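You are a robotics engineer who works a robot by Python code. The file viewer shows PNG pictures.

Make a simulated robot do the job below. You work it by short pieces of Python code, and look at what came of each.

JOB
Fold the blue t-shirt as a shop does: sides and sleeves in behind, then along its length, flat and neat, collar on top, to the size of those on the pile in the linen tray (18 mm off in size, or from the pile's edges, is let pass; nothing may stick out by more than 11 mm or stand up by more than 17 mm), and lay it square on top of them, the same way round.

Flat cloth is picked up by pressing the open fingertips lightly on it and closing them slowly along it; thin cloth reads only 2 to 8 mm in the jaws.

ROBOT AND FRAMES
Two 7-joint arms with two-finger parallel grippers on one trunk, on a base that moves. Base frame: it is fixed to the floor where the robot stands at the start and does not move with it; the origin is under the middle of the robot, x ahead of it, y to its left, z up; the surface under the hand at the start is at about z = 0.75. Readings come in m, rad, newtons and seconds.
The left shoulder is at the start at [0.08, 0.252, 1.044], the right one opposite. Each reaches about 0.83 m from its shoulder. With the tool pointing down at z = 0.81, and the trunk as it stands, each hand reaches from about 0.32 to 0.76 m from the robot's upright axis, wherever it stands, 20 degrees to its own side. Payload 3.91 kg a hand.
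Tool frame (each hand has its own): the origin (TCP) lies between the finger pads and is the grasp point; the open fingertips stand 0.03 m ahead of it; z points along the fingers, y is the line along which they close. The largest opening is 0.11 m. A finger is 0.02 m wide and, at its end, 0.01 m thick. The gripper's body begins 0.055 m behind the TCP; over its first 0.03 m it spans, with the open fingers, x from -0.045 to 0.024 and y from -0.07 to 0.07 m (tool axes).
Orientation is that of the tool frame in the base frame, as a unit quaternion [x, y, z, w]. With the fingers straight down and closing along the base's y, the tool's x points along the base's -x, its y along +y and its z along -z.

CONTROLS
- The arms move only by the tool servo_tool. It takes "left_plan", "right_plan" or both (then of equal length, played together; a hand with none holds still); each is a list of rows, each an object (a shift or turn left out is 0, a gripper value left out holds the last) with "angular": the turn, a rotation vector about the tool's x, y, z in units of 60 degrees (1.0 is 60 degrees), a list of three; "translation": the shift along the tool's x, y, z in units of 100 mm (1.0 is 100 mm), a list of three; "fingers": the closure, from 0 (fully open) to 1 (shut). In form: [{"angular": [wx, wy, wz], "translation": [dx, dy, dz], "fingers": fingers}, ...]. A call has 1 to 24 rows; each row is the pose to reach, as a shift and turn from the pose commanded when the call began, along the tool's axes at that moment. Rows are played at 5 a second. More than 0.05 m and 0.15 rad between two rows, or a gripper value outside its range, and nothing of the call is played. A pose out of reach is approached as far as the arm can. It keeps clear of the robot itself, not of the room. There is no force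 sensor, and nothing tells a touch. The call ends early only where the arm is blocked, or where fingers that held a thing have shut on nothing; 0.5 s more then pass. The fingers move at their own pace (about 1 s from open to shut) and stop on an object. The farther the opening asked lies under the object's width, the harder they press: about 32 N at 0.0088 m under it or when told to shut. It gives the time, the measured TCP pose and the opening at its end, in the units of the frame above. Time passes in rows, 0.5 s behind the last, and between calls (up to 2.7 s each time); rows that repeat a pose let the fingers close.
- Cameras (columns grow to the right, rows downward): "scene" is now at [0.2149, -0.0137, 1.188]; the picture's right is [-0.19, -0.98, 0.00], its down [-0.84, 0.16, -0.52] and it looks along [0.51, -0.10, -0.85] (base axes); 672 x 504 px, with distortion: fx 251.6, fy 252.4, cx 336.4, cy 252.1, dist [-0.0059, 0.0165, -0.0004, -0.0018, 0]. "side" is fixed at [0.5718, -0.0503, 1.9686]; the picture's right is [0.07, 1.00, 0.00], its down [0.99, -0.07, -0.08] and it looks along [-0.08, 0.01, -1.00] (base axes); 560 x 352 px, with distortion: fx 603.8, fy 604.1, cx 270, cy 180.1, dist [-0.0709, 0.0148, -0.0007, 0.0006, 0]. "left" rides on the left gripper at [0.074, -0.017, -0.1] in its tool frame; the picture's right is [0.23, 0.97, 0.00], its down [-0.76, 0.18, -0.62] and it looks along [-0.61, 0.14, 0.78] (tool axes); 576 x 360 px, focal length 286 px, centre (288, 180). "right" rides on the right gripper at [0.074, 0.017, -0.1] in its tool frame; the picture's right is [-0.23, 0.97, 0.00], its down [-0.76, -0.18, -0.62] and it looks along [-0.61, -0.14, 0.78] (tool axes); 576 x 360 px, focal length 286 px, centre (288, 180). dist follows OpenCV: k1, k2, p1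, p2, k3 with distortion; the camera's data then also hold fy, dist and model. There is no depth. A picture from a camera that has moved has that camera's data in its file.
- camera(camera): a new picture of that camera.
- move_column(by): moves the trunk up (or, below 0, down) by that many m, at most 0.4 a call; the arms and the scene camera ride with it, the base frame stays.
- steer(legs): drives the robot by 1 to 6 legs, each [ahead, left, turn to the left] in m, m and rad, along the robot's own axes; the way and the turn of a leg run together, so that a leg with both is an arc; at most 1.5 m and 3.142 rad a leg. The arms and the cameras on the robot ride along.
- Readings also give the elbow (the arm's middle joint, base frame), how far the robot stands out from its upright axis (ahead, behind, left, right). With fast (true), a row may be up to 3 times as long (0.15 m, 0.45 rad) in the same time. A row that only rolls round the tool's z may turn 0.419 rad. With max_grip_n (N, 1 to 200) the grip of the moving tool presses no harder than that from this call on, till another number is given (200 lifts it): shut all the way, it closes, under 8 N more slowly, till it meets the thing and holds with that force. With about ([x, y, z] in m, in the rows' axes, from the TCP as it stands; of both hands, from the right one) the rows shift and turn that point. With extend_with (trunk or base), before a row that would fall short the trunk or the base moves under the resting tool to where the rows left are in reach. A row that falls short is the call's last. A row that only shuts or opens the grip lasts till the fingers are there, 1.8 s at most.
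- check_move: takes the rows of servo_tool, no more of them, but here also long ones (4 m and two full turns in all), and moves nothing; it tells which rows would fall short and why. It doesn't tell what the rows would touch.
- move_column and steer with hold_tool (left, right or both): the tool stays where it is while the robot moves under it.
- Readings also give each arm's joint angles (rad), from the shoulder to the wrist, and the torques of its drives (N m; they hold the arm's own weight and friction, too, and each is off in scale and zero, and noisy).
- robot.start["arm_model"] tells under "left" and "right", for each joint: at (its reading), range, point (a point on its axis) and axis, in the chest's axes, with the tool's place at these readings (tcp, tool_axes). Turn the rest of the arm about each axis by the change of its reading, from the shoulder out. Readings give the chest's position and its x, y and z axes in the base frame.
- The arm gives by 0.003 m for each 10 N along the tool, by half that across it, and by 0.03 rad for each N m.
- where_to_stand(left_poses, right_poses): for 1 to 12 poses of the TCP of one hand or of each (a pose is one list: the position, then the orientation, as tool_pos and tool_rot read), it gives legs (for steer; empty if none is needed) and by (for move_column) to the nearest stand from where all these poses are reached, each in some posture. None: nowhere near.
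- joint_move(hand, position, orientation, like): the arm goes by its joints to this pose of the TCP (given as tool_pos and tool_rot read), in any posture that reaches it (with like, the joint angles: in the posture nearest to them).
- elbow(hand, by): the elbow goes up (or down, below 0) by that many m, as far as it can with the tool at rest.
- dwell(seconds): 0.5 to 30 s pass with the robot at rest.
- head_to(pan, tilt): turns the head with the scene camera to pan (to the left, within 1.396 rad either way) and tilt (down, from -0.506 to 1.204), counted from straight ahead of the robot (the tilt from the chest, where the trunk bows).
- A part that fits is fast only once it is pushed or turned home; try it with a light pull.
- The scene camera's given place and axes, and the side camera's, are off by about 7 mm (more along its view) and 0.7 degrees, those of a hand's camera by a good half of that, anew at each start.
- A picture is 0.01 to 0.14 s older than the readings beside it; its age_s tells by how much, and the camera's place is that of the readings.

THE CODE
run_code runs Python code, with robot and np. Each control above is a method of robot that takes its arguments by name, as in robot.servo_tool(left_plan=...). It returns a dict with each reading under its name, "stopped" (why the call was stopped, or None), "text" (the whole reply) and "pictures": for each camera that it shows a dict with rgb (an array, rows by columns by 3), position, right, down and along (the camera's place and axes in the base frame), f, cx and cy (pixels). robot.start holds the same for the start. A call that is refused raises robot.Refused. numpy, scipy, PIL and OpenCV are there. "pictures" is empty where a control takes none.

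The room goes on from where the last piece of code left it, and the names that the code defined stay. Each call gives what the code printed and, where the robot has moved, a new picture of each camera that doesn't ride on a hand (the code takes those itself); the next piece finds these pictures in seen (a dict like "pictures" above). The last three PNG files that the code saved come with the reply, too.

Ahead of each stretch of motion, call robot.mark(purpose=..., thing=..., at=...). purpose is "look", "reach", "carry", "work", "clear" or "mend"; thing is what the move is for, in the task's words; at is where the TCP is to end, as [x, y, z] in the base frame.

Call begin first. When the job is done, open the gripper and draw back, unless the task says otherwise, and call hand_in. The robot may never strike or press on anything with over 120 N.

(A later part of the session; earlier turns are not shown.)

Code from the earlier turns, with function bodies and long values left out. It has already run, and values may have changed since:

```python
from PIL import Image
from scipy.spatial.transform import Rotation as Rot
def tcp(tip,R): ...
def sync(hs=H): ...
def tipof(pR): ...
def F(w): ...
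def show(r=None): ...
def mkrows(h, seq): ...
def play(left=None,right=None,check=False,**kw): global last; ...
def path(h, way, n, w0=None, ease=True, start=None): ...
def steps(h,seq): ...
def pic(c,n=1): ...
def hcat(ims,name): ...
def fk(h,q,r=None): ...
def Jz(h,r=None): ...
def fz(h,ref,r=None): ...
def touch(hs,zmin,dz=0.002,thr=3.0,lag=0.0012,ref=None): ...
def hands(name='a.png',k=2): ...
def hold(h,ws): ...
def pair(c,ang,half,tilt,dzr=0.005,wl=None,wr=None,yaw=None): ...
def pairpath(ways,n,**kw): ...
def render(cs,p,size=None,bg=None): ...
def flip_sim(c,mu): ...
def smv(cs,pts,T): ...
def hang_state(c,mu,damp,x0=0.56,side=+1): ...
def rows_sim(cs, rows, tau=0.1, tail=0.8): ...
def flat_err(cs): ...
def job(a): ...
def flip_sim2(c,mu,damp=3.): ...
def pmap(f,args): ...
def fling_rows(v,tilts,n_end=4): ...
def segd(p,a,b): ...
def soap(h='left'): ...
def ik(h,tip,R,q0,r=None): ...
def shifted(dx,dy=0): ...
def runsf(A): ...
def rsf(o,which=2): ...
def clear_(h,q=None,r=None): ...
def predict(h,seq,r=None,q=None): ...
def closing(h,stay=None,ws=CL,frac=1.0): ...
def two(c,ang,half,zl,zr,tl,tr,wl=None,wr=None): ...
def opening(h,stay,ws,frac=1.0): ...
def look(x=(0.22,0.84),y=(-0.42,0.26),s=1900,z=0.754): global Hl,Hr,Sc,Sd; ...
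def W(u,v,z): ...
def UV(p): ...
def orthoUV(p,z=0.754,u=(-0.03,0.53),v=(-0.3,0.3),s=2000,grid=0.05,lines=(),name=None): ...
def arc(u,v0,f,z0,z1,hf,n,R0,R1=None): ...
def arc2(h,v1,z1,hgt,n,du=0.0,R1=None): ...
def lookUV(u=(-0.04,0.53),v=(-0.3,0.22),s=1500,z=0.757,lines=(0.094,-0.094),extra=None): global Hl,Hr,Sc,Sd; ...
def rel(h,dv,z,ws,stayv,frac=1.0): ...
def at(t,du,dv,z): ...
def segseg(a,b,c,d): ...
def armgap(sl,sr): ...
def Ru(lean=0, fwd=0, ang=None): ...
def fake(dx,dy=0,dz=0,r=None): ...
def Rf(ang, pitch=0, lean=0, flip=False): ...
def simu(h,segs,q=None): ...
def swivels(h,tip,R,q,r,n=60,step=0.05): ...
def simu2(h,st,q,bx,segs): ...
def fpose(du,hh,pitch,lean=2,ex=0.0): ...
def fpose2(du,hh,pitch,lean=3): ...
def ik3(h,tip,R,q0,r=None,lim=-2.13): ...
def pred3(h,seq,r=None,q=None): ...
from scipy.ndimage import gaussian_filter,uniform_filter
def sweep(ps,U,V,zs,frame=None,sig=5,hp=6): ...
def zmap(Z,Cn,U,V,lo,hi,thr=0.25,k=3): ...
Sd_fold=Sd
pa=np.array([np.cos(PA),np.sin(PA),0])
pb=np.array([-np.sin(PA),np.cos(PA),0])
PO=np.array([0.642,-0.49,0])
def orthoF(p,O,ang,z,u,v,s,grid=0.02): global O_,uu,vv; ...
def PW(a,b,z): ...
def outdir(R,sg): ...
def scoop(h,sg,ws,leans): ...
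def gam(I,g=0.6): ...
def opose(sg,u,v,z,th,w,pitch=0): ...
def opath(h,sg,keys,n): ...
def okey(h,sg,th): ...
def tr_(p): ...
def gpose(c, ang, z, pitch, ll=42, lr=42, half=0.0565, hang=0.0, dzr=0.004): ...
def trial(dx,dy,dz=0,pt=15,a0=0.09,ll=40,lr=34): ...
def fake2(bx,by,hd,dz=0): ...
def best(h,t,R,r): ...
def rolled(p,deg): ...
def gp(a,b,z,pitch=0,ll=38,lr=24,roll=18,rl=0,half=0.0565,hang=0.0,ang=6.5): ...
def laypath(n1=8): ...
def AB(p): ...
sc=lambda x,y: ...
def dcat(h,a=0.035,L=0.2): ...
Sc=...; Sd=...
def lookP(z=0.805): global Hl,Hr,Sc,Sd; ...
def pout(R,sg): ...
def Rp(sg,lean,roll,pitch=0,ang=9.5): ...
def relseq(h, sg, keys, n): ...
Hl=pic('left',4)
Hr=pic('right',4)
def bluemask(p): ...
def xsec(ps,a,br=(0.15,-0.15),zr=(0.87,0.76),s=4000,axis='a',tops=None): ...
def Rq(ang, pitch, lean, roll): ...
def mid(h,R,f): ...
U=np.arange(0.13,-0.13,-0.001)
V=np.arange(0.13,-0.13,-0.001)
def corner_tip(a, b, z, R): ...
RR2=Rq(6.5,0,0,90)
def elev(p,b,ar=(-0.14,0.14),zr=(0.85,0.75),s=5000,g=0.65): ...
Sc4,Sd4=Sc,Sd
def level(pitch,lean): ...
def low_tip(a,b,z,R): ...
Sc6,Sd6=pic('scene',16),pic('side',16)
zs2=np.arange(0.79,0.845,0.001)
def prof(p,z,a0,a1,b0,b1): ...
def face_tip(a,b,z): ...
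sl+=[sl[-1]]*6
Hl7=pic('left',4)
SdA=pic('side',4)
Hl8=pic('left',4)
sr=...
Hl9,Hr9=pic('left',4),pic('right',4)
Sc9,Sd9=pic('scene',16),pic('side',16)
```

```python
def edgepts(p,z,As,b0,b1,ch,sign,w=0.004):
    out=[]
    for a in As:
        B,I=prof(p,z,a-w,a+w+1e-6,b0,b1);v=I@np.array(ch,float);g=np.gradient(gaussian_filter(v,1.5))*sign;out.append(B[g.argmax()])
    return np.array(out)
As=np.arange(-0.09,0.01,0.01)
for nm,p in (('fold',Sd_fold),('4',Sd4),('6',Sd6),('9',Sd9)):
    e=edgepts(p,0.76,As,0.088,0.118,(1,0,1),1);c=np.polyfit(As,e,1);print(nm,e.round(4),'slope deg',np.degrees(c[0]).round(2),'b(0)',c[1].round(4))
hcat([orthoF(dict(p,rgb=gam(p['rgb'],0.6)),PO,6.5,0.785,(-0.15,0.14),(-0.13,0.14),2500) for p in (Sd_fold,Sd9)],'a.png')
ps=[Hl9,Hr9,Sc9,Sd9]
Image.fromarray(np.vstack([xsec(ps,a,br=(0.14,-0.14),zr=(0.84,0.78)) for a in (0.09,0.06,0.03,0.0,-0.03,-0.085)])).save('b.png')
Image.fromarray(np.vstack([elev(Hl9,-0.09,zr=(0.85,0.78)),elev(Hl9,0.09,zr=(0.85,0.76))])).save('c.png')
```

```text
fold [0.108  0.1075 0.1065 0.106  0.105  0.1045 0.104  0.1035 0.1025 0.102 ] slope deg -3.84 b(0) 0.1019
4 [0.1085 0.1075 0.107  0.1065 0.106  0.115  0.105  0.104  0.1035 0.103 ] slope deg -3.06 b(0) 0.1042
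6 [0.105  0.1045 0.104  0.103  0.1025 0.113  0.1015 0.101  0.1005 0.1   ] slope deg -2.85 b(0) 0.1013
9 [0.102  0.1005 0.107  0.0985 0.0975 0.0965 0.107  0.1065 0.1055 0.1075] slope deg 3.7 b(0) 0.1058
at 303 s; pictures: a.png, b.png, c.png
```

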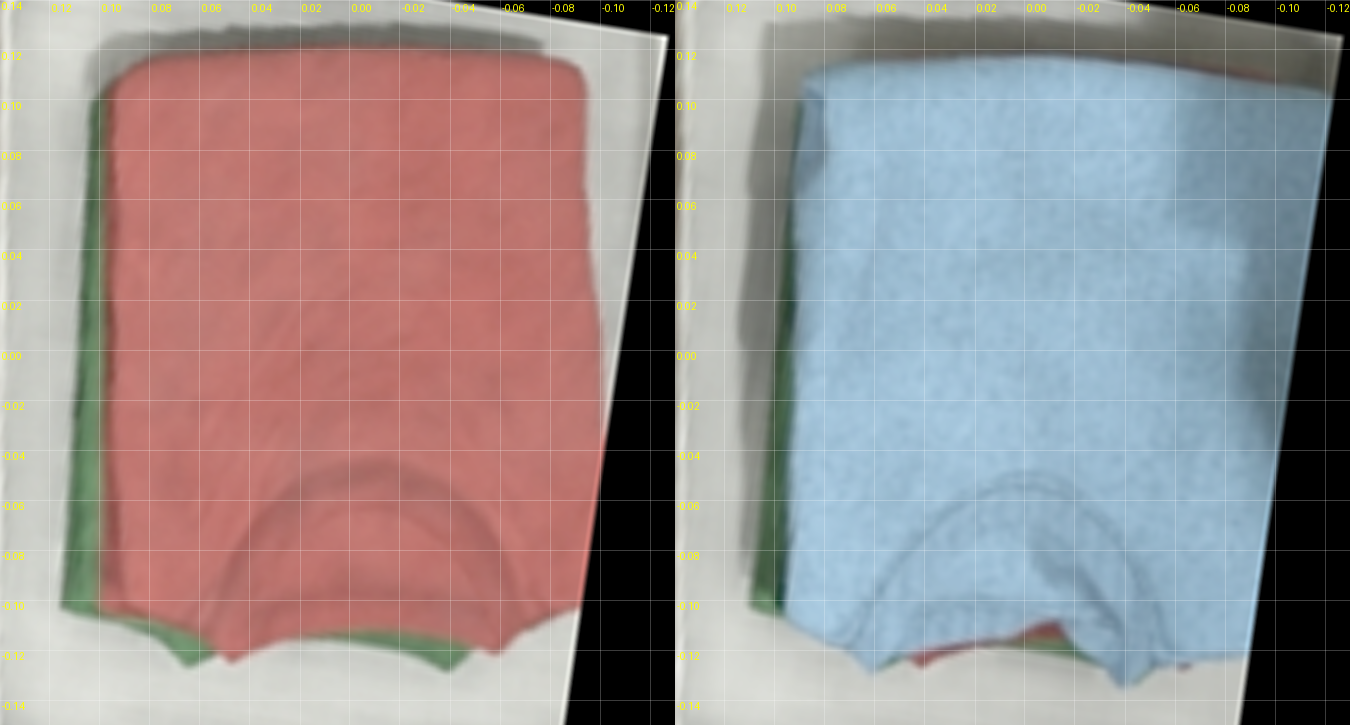

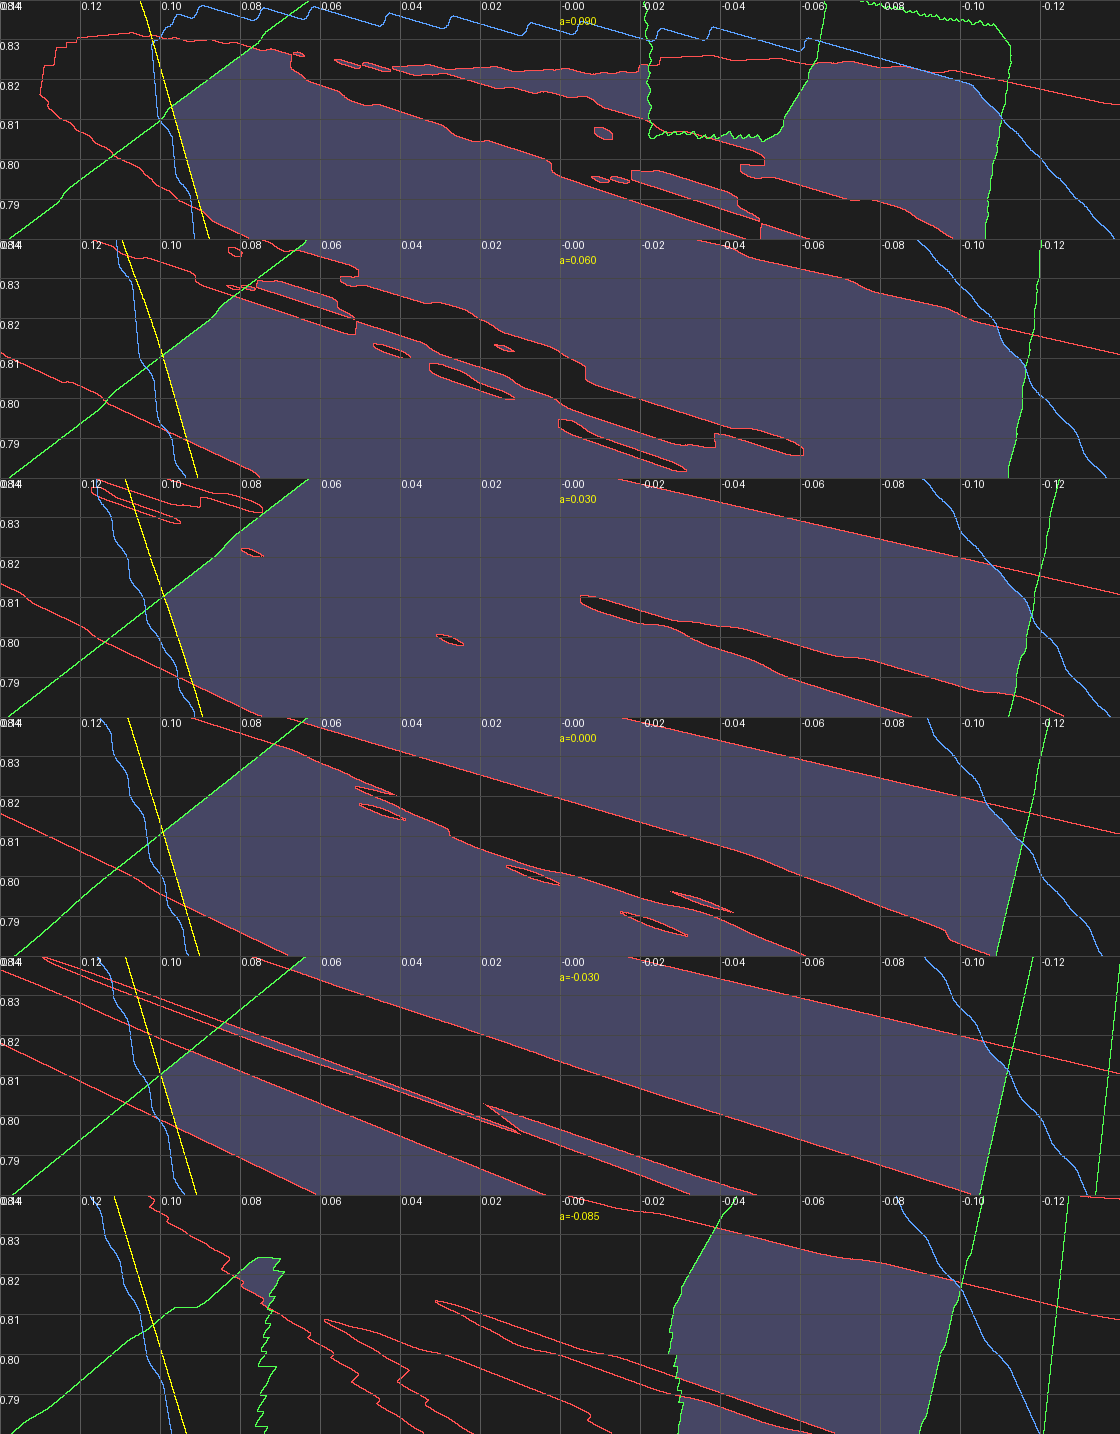

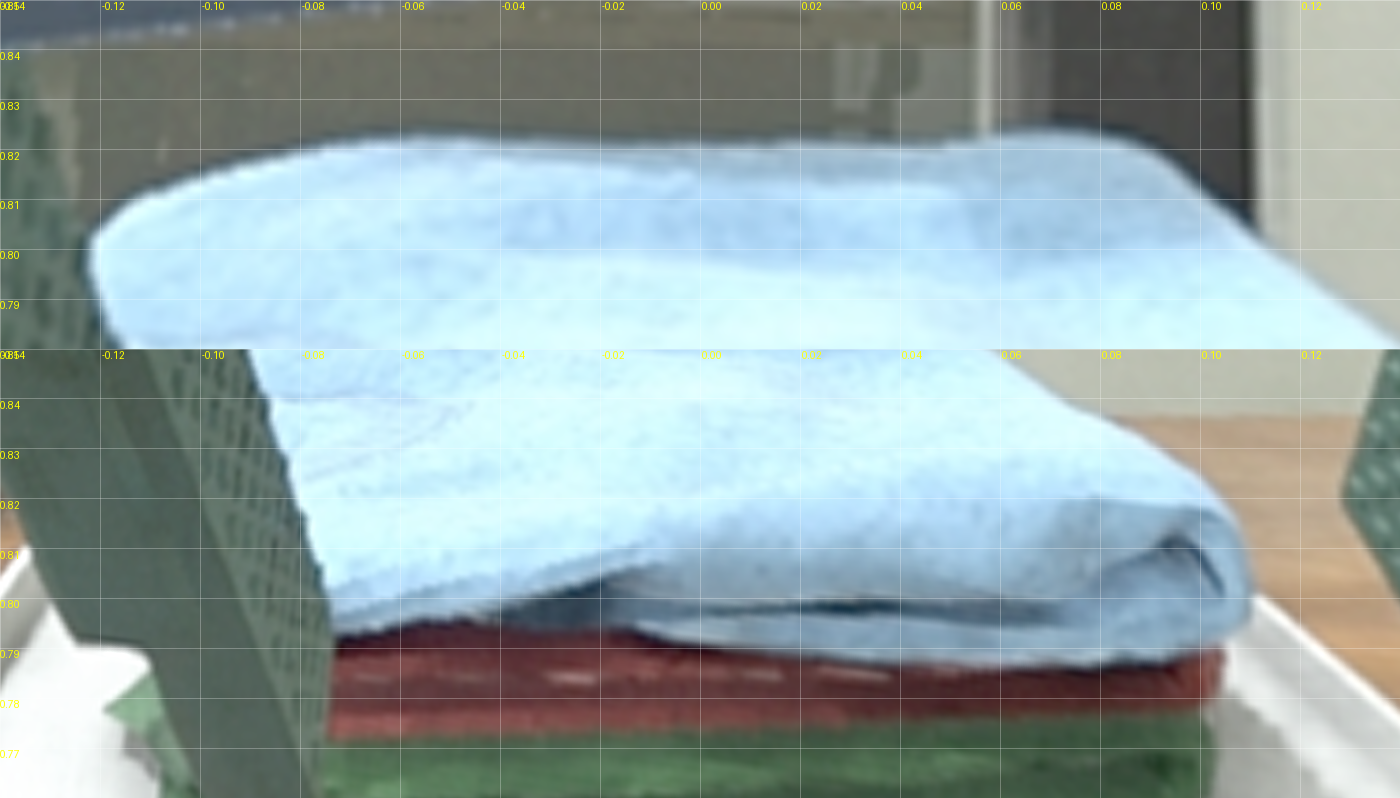

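```python
PO_old,pa_old,pb_old=PO.copy(),pa.copy(),pb.copy()
PO=PO_old-0.010*pb_old-0.002*pa_old;ANG=4.0
pa=np.array([np.cos(np.radians(ANG)),np.sin(np.radians(ANG)),0]);pb=np.array([-pa[1],pa[0],0]);fr=(np.array([PO[0],PO[1],0]),pa,pb)
def Rq(ang,pitch,lean,roll): return Rf(ang,pitch,lean,True)*Rot.from_rotvec([0,0,np.radians(roll)])
def lookP(z=0.805):
    global Hl,Hr,Sc,Sd
    Hl,Hr=hands('c.png');Sc=pic('scene',6);Sd=pic('side',4)
    Image.fromarray(gam(Sc['rgb'][150:310,320:500],0.8)).resize((1170,1040),Image.BICUBIC).save('b.png')
    hcat([orthoF(p,PO,ANG,z,(-0.16,0.17),(-0.14,0.14),2500) for p in (Sd,Sc)],'a.png')
hcat([orthoF(dict(p,rgb=gam(p['rgb'],0.7)),PO,ANG,z,(-0.15,0.14),(-0.13,0.14),2500) for p,z in ((Sd9,0.805),(Hr9,0.807))],'a.png')
RR3=Rq(ANG,0,0,90)
for lean,pitch,roll in ((38,4,-90),(36,6,-94),(35,8,-96),(35,10,-98)):
    R=Rq(ANG,pitch,lean,roll)
    s=path('left',[(corner_tip(0.005,0.122,0.812,R),R,0.05),(corner_tip(0.005,0.088,0.807,R),R,0.05)],14)
    print(lean,pitch,roll,pred3('left',s)[1:],(np.array([pa,pb,[0,0,1]])@R.as_matrix())[:,1].round(2))
```

```text
38 4 -90 (array([ 0.405, -0.069,  1.069]), array([ 1.31, -0.27, -1.36,  0.55,  1.49, -0.79, -0.94]), np.float64(0.0002)) [ 1.   -0.    0.07]
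36 6 -94 (array([ 0.406, -0.065,  1.069]), array([ 1.31, -0.26, -1.4 ,  0.6 ,  1.41, -0.78, -0.78]), np.float64(0.0002)) [1.   0.06 0.06]
35 8 -96 (array([ 0.407, -0.06 ,  1.068]), array([ 1.31, -0.24, -1.42,  0.65,  1.35, -0.77, -0.68]), np.float64(0.0002)) [0.99 0.09 0.08]
35 10 -98 (array([ 0.408, -0.053,  1.065]), array([ 1.31, -0.22, -1.44,  0.71,  1.3 , -0.74, -0.6 ]), np.float64(0.0002)) [0.99 0.11 0.09]
at 303 s; pictures: a.png
```

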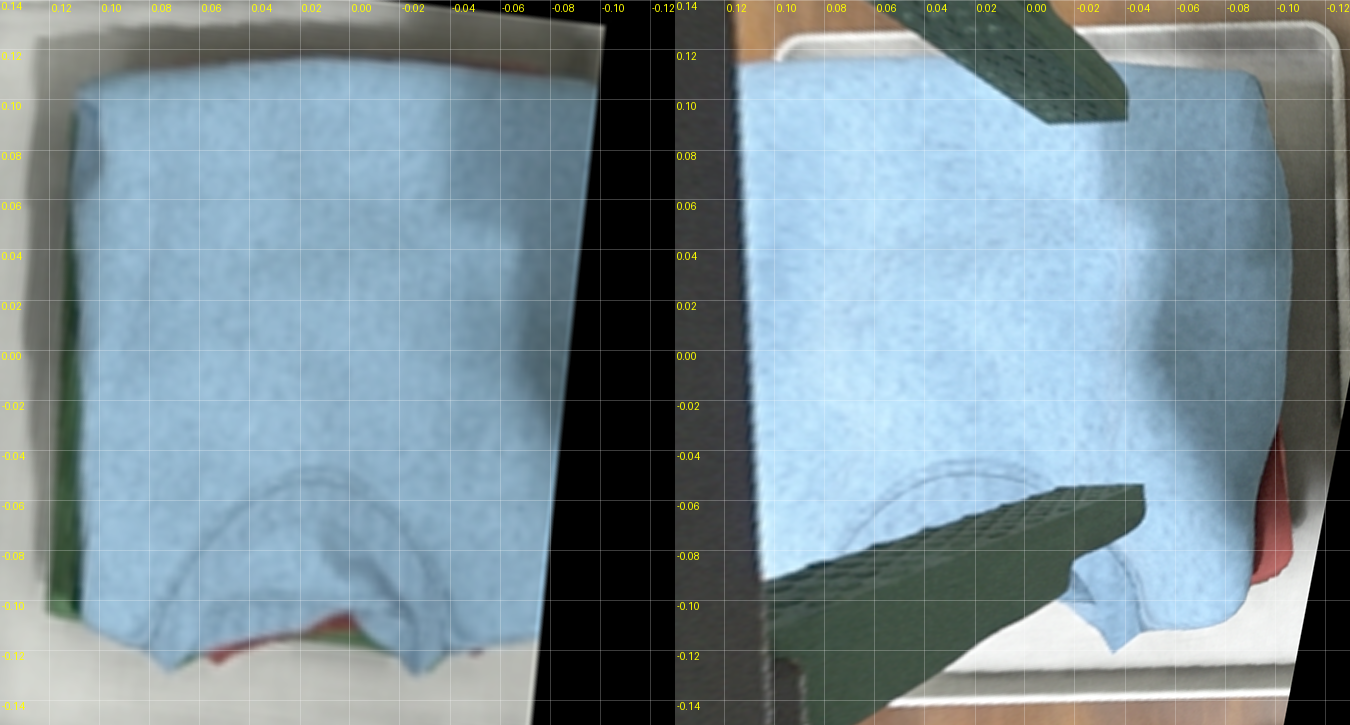

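```python
RL7=Rq(ANG,4,38,-90)
sl=path('left',[(corner_tip(0.012,0.135,0.820,RL7),RL7,0.052),(corner_tip(0.013,0.113,0.808,RL7),RL7,0.05)],9)
sr=path('right',[(corner_tip(0.018,-0.116,0.845,RR3),RR3,0.055),(corner_tip(0.022,-0.116,0.803,RR3),RR3,0.05)],9)
sl+=path('left',[(corner_tip(0.013,0.087,0.806,RL7),RL7,None)],7,start=sl[-1][:2])
sr+=path('right',[(corner_tip(0.022,-0.100,0.802,RR3),RR3,None),(corner_tip(0.022,-0.072,0.804,RR3),RR3,None)],7,start=sr[-1][:2])
print(steps('left',sl),steps('right',sr));pl_,pr_=pred3('left',sl),pred3('right',sr);print(pl_,pr_,armgap(sl,sr).min())
rr=robot.check_move(left_plan=mkrows('left',sl),right_plan=mkrows('right',sr));print(rr['text'])
if 'every row' in rr['text'] and pl_[3]<0.002 and min(pr_[0])>0.11:
    robot.mark(purpose='work',thing='square the side edges of the blue t-shirt',at=[float(x) for x in tcp(sr[-1][0],RR3)])
    r=play(sl,sr);show();lookP(0.812)
```

```text
(np.float64(0.021), 0.022) (np.float64(0.016), 0.01)
([0.172, 0.173, 0.176, 0.181, 0.19, 0.202, 0.216, 0.23, 0.232, 0.231, 0.231, 0.23, 0.23, 0.23, 0.229, 0.229], array([ 0.4  , -0.089,  1.078]), array([ 1.32, -0.34, -1.32,  0.4 ,  1.54, -0.8 , -1.06]), np.float64(0.0001)) ([0.179, 0.178, 0.176, 0.172, 0.167, 0.161, 0.156, 0.151, 0.148, 0.147, 0.145, 0.144, 0.142, 0.141, 0.14, 0.14], array([ 0.369, -0.636,  1.073]), array([ 1.22,  0.65, -1.  ,  1.03,  1.08, -1.46, -1.37]), np.float64(0.0001)) 0.196
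every row is in reach
t 307.2 stopped None base [0.0991, -0.2014, -0.001]
left tip [ 0.6452 -0.4044  0.801 ] err mm [-2.7  0.1  1.2] rot [0.003 0.001 0.   ] w 0.0493 elb [0.4071, -0.081, 1.0831] q [1.37, -0.31, -1.55, 0.45, 1.74, -0.74, -1.02] tq [23.81, -7.85, 1.35, 1.21, 0.63, 0.29, -0.11]
right tip [ 0.6682 -0.5806  0.804 ] err mm [-0.6 -0.1 -0. ] rot [-0.003 -0.     0.002] w 0.0477 elb [0.3691, -0.637, 1.075] q [1.23, 0.65, -1.02, 1.04, 1.09, -1.45, -1.36] tq [19.69, 2.9, 5.33, 1.28, 0.23, -0.11, 0.13]
at 307 s; pictures: scene, side, c.png, b.png, a.png
```

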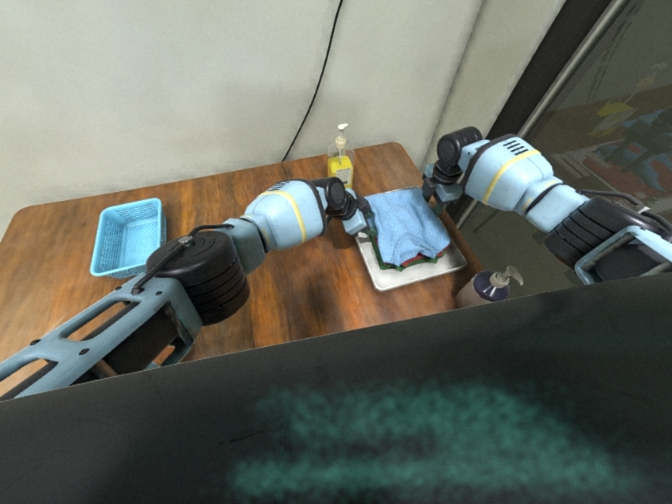

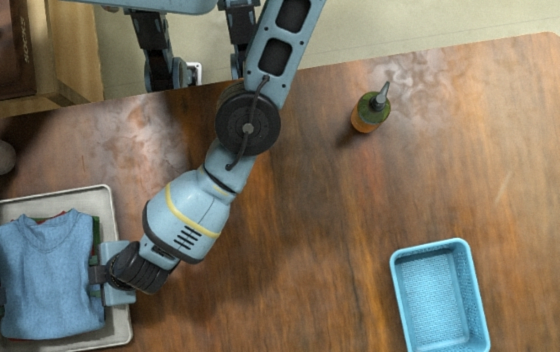

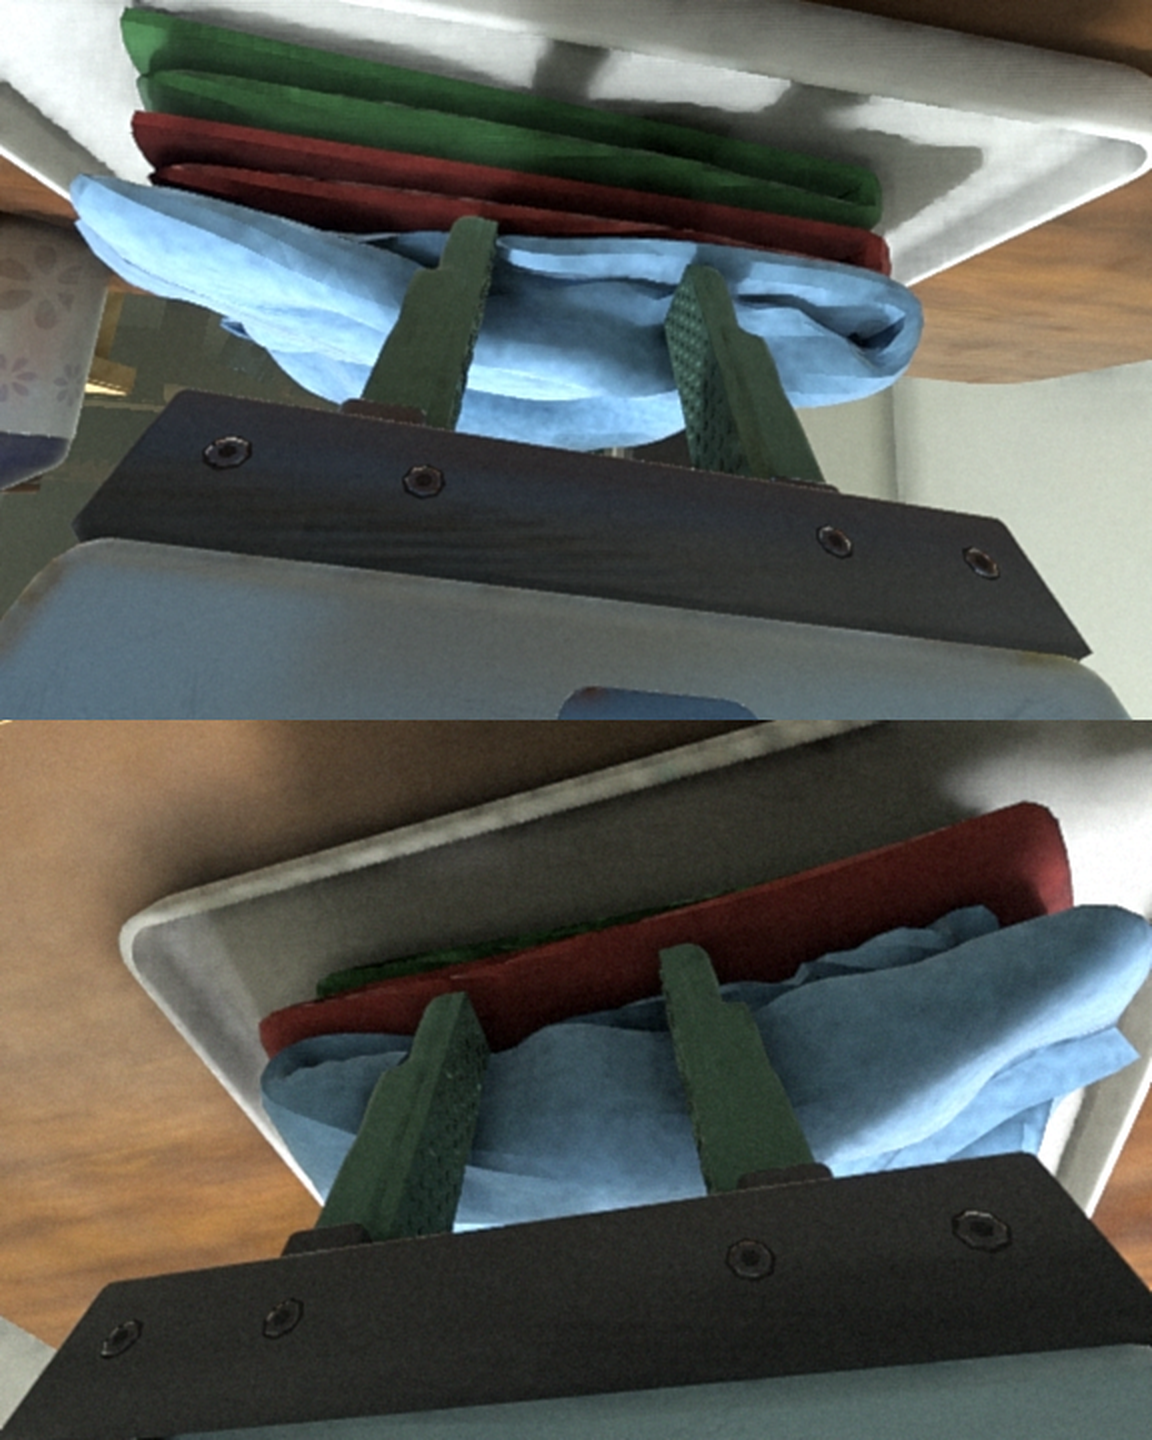

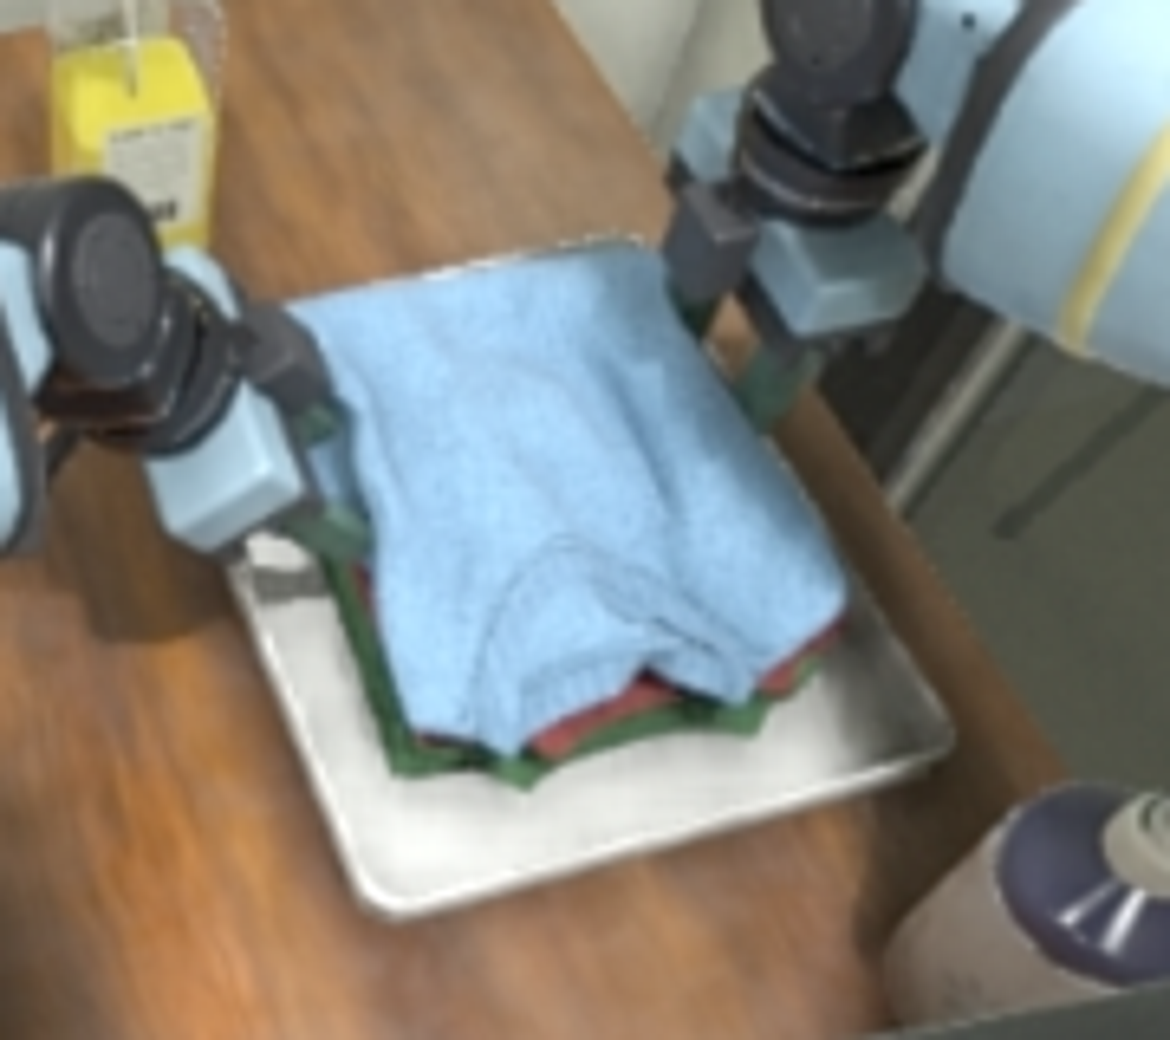

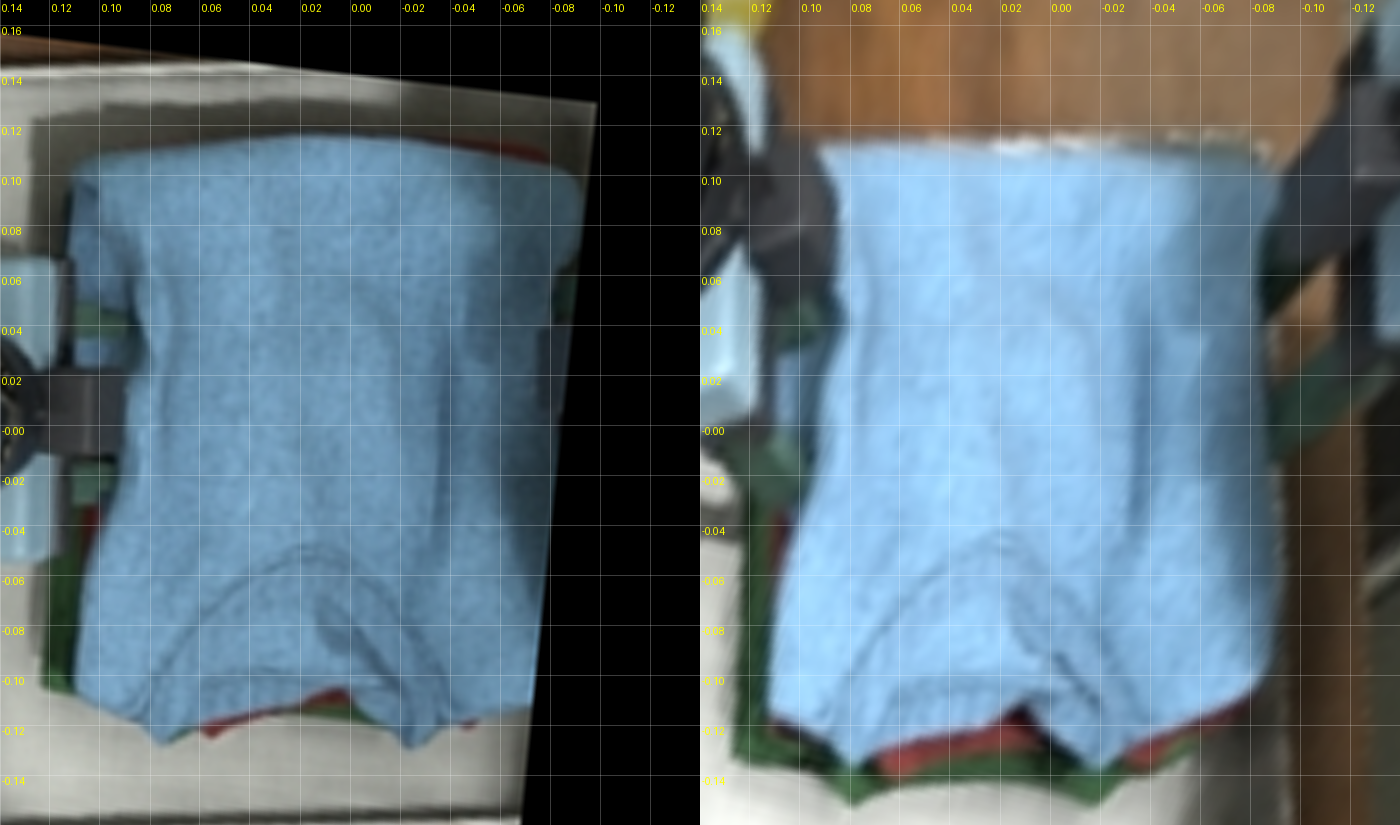

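```python
RL8=Rq(ANG,7,35,-92)
sl=path('left',[(corner_tip(0.013,0.114,0.807,RL7),RL7,0.05),(PW(0.005,0.15,0.858),RL8,0.075)],9)
sr=path('right',[(corner_tip(0.022,-0.104,0.805,RR3),RR3,0.048),(corner_tip(0.022,-0.108,0.84,RR3),RR3,0.055),(PW(0.018,-0.088,0.875),RR3,0.065)],9)
robot.mark(purpose='clear',thing='side edges of the blue t-shirt',at=[float(x) for x in tcp(sr[-1][0],RR3)])
r=play(sl,sr);show();lookP(0.815)
HlA,HrA=pic('left',4),pic('right',4);ScA,SdA=pic('scene',16),pic('side',16)
```

```text
t 309.5 stopped None base [0.0991, -0.2014, -0.001]
left tip [ 0.6333 -0.35    0.8589] err mm [-2.2  0.2  0.9] rot [-0.002  0.005 -0.001] w 0.0755 elb [0.45, 0.029, 1.122] q [1.55, 0.03, -1.71, 1.11, 1.55, -0.71, -0.48] tq [24.38, -3.41, 4.55, -0.13, 0.37, 0.35, -0.19]
right tip [ 0.6652 -0.5868  0.8759] err mm [-0.  -0.   0.9] rot [-0.004 -0.002 -0.003] w 0.0637 elb [0.365, -0.659, 1.0999] q [1.29, 0.74, -0.97, 1.19, 1.12, -1.6, -1.31] tq [19.05, 3.84, 5.7, 1.14, 0.16, -0.19, 0.13]
at 309 s; pictures: scene, side, c.png, b.png, a.png
```

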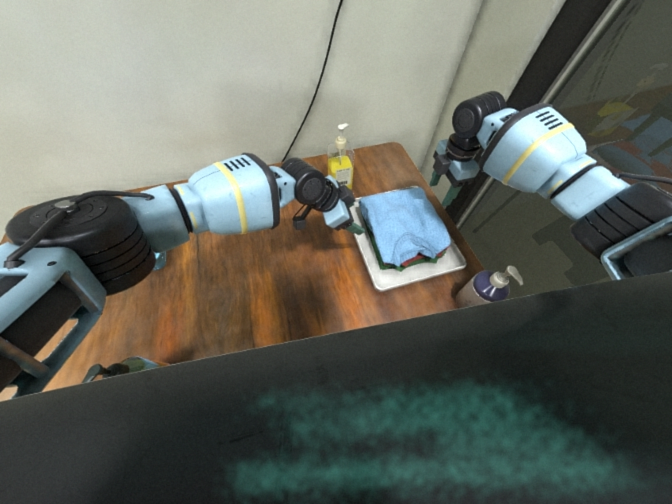

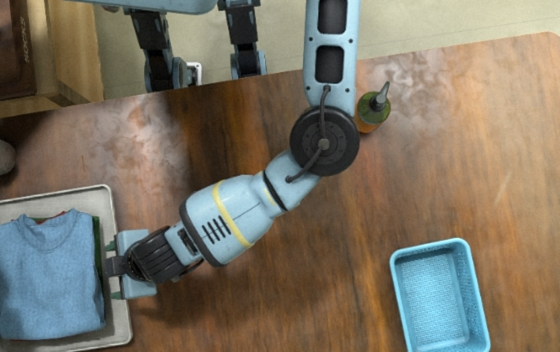

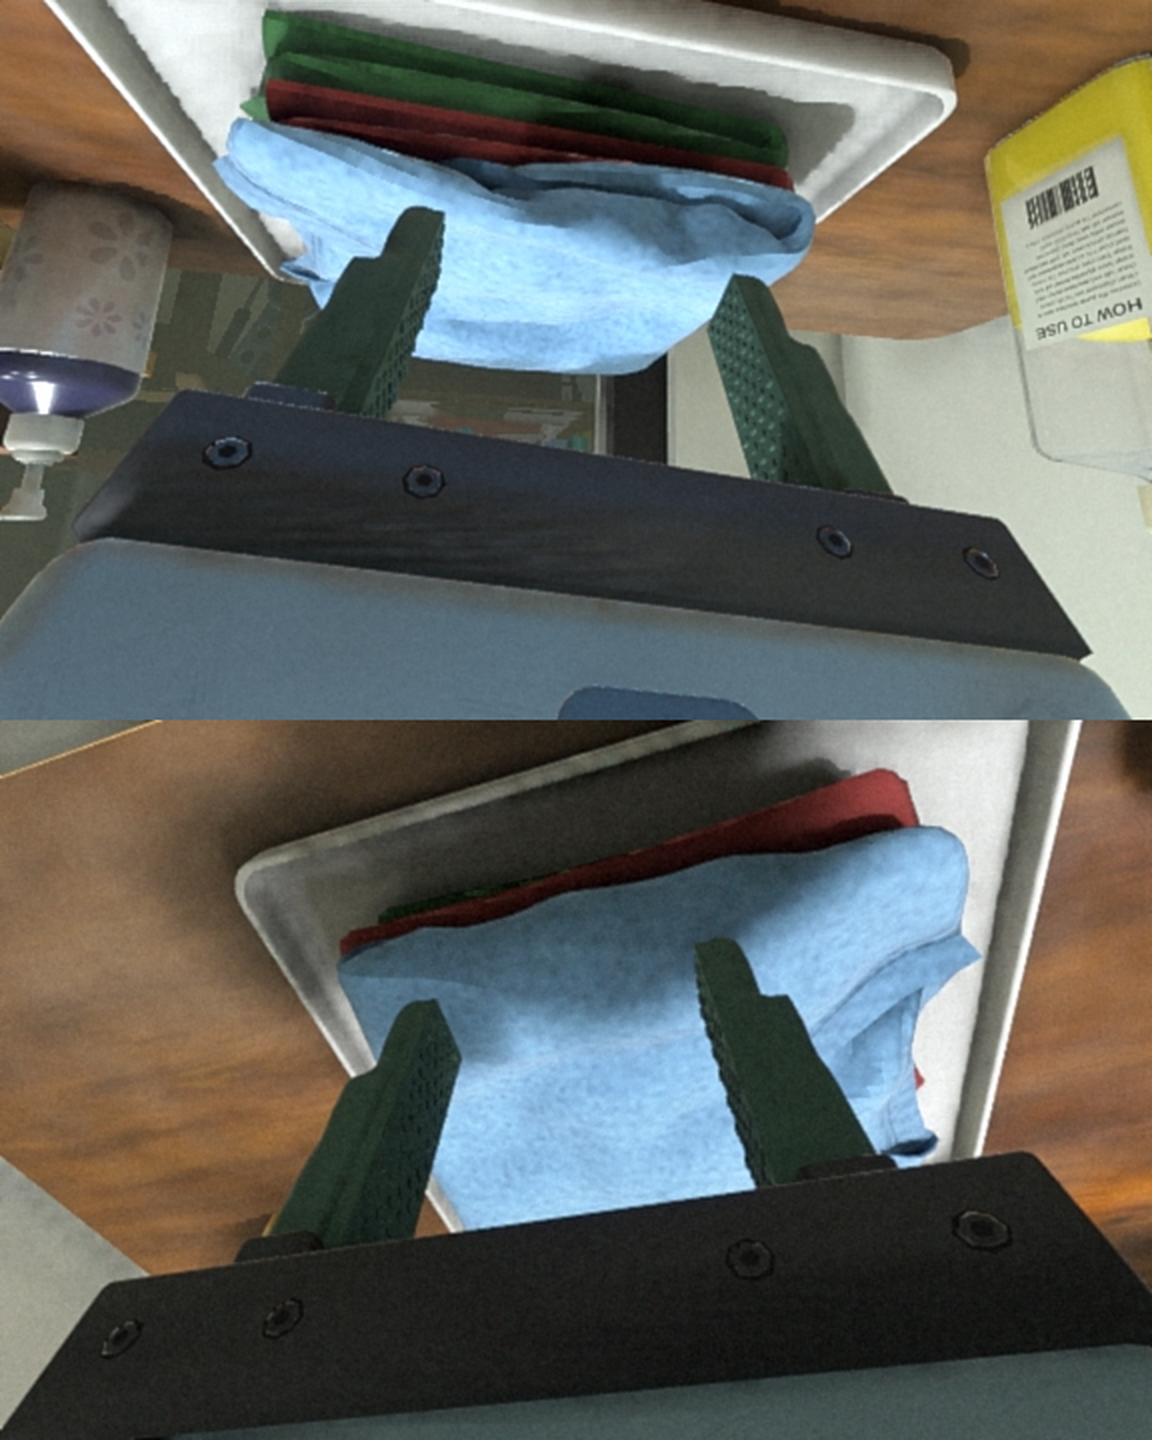

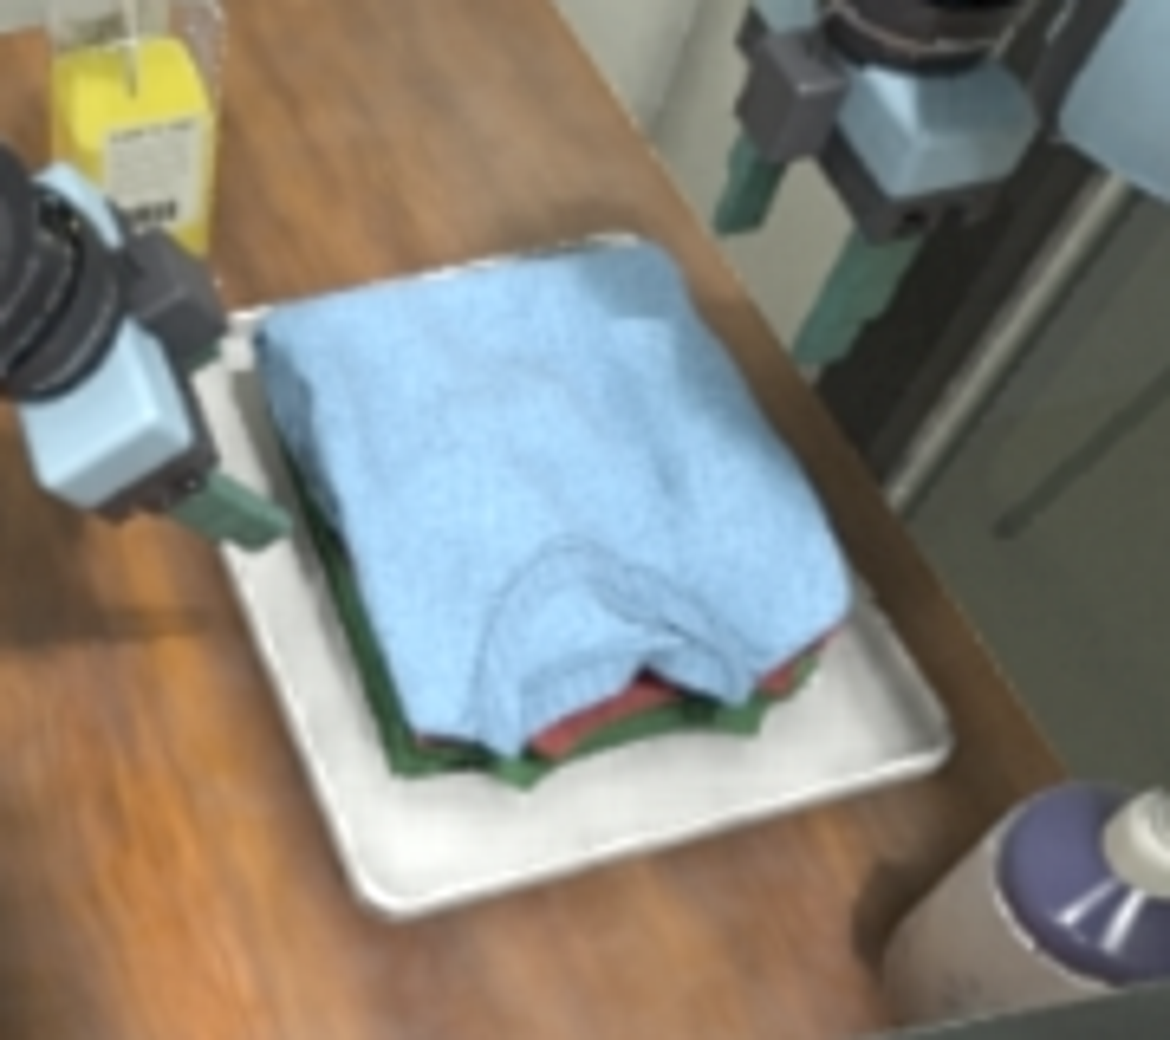

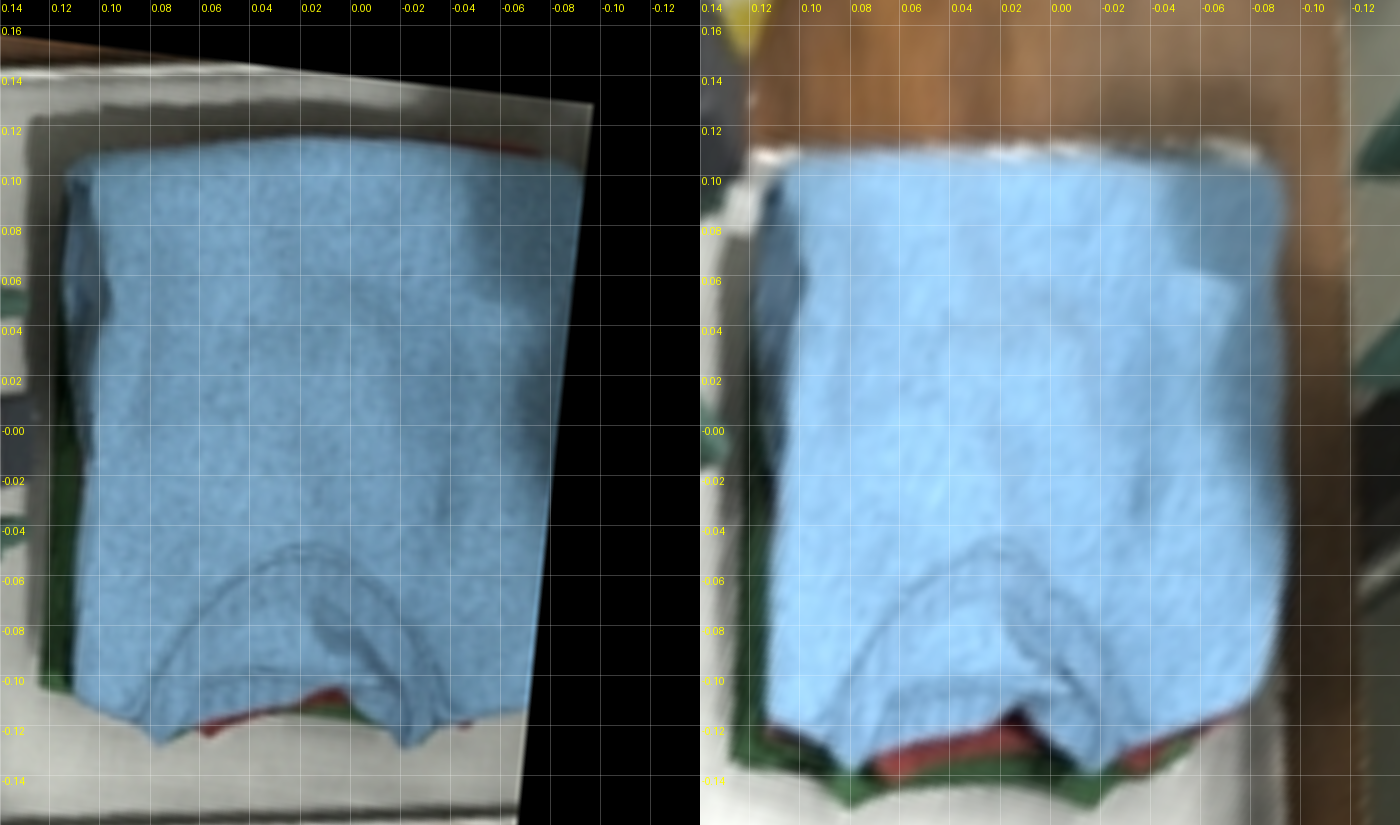

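```python
def measure(Hl,Hr,Sc,Sd):
    ps=[Hl,Hr,Sc,Sd]
    Image.fromarray(np.vstack([xsec(ps,a,br=(0.14,-0.14),zr=(0.845,0.785)) for a in (0.09,0.06,0.03,0.0,-0.03,-0.085)])).save('a.png')
    outs=[]
    for pp in ([Hr,Sd],[Hl,Sd],[Sc,Sd]):
        Z,Cn,_=sweep(pp,U,V,zs2,frame=fr,sig=8,hp=5)
        outs.append(np.array(zmap(Z,Cn,U,V,0.795,0.845,thr=0.25,k=2)))
    Image.fromarray(np.hstack(outs)).save('b.png')
    Image.fromarray(np.vstack([elev(Hl,-0.075,zr=(0.85,0.78),g=0.9),elev(Hl,0.09,zr=(0.85,0.77),g=0.9)])).save('c.png')
measure(HlA,HrA,ScA,SdA)
```

```text
at 309 s; pictures: a.png, b.png, c.png
```

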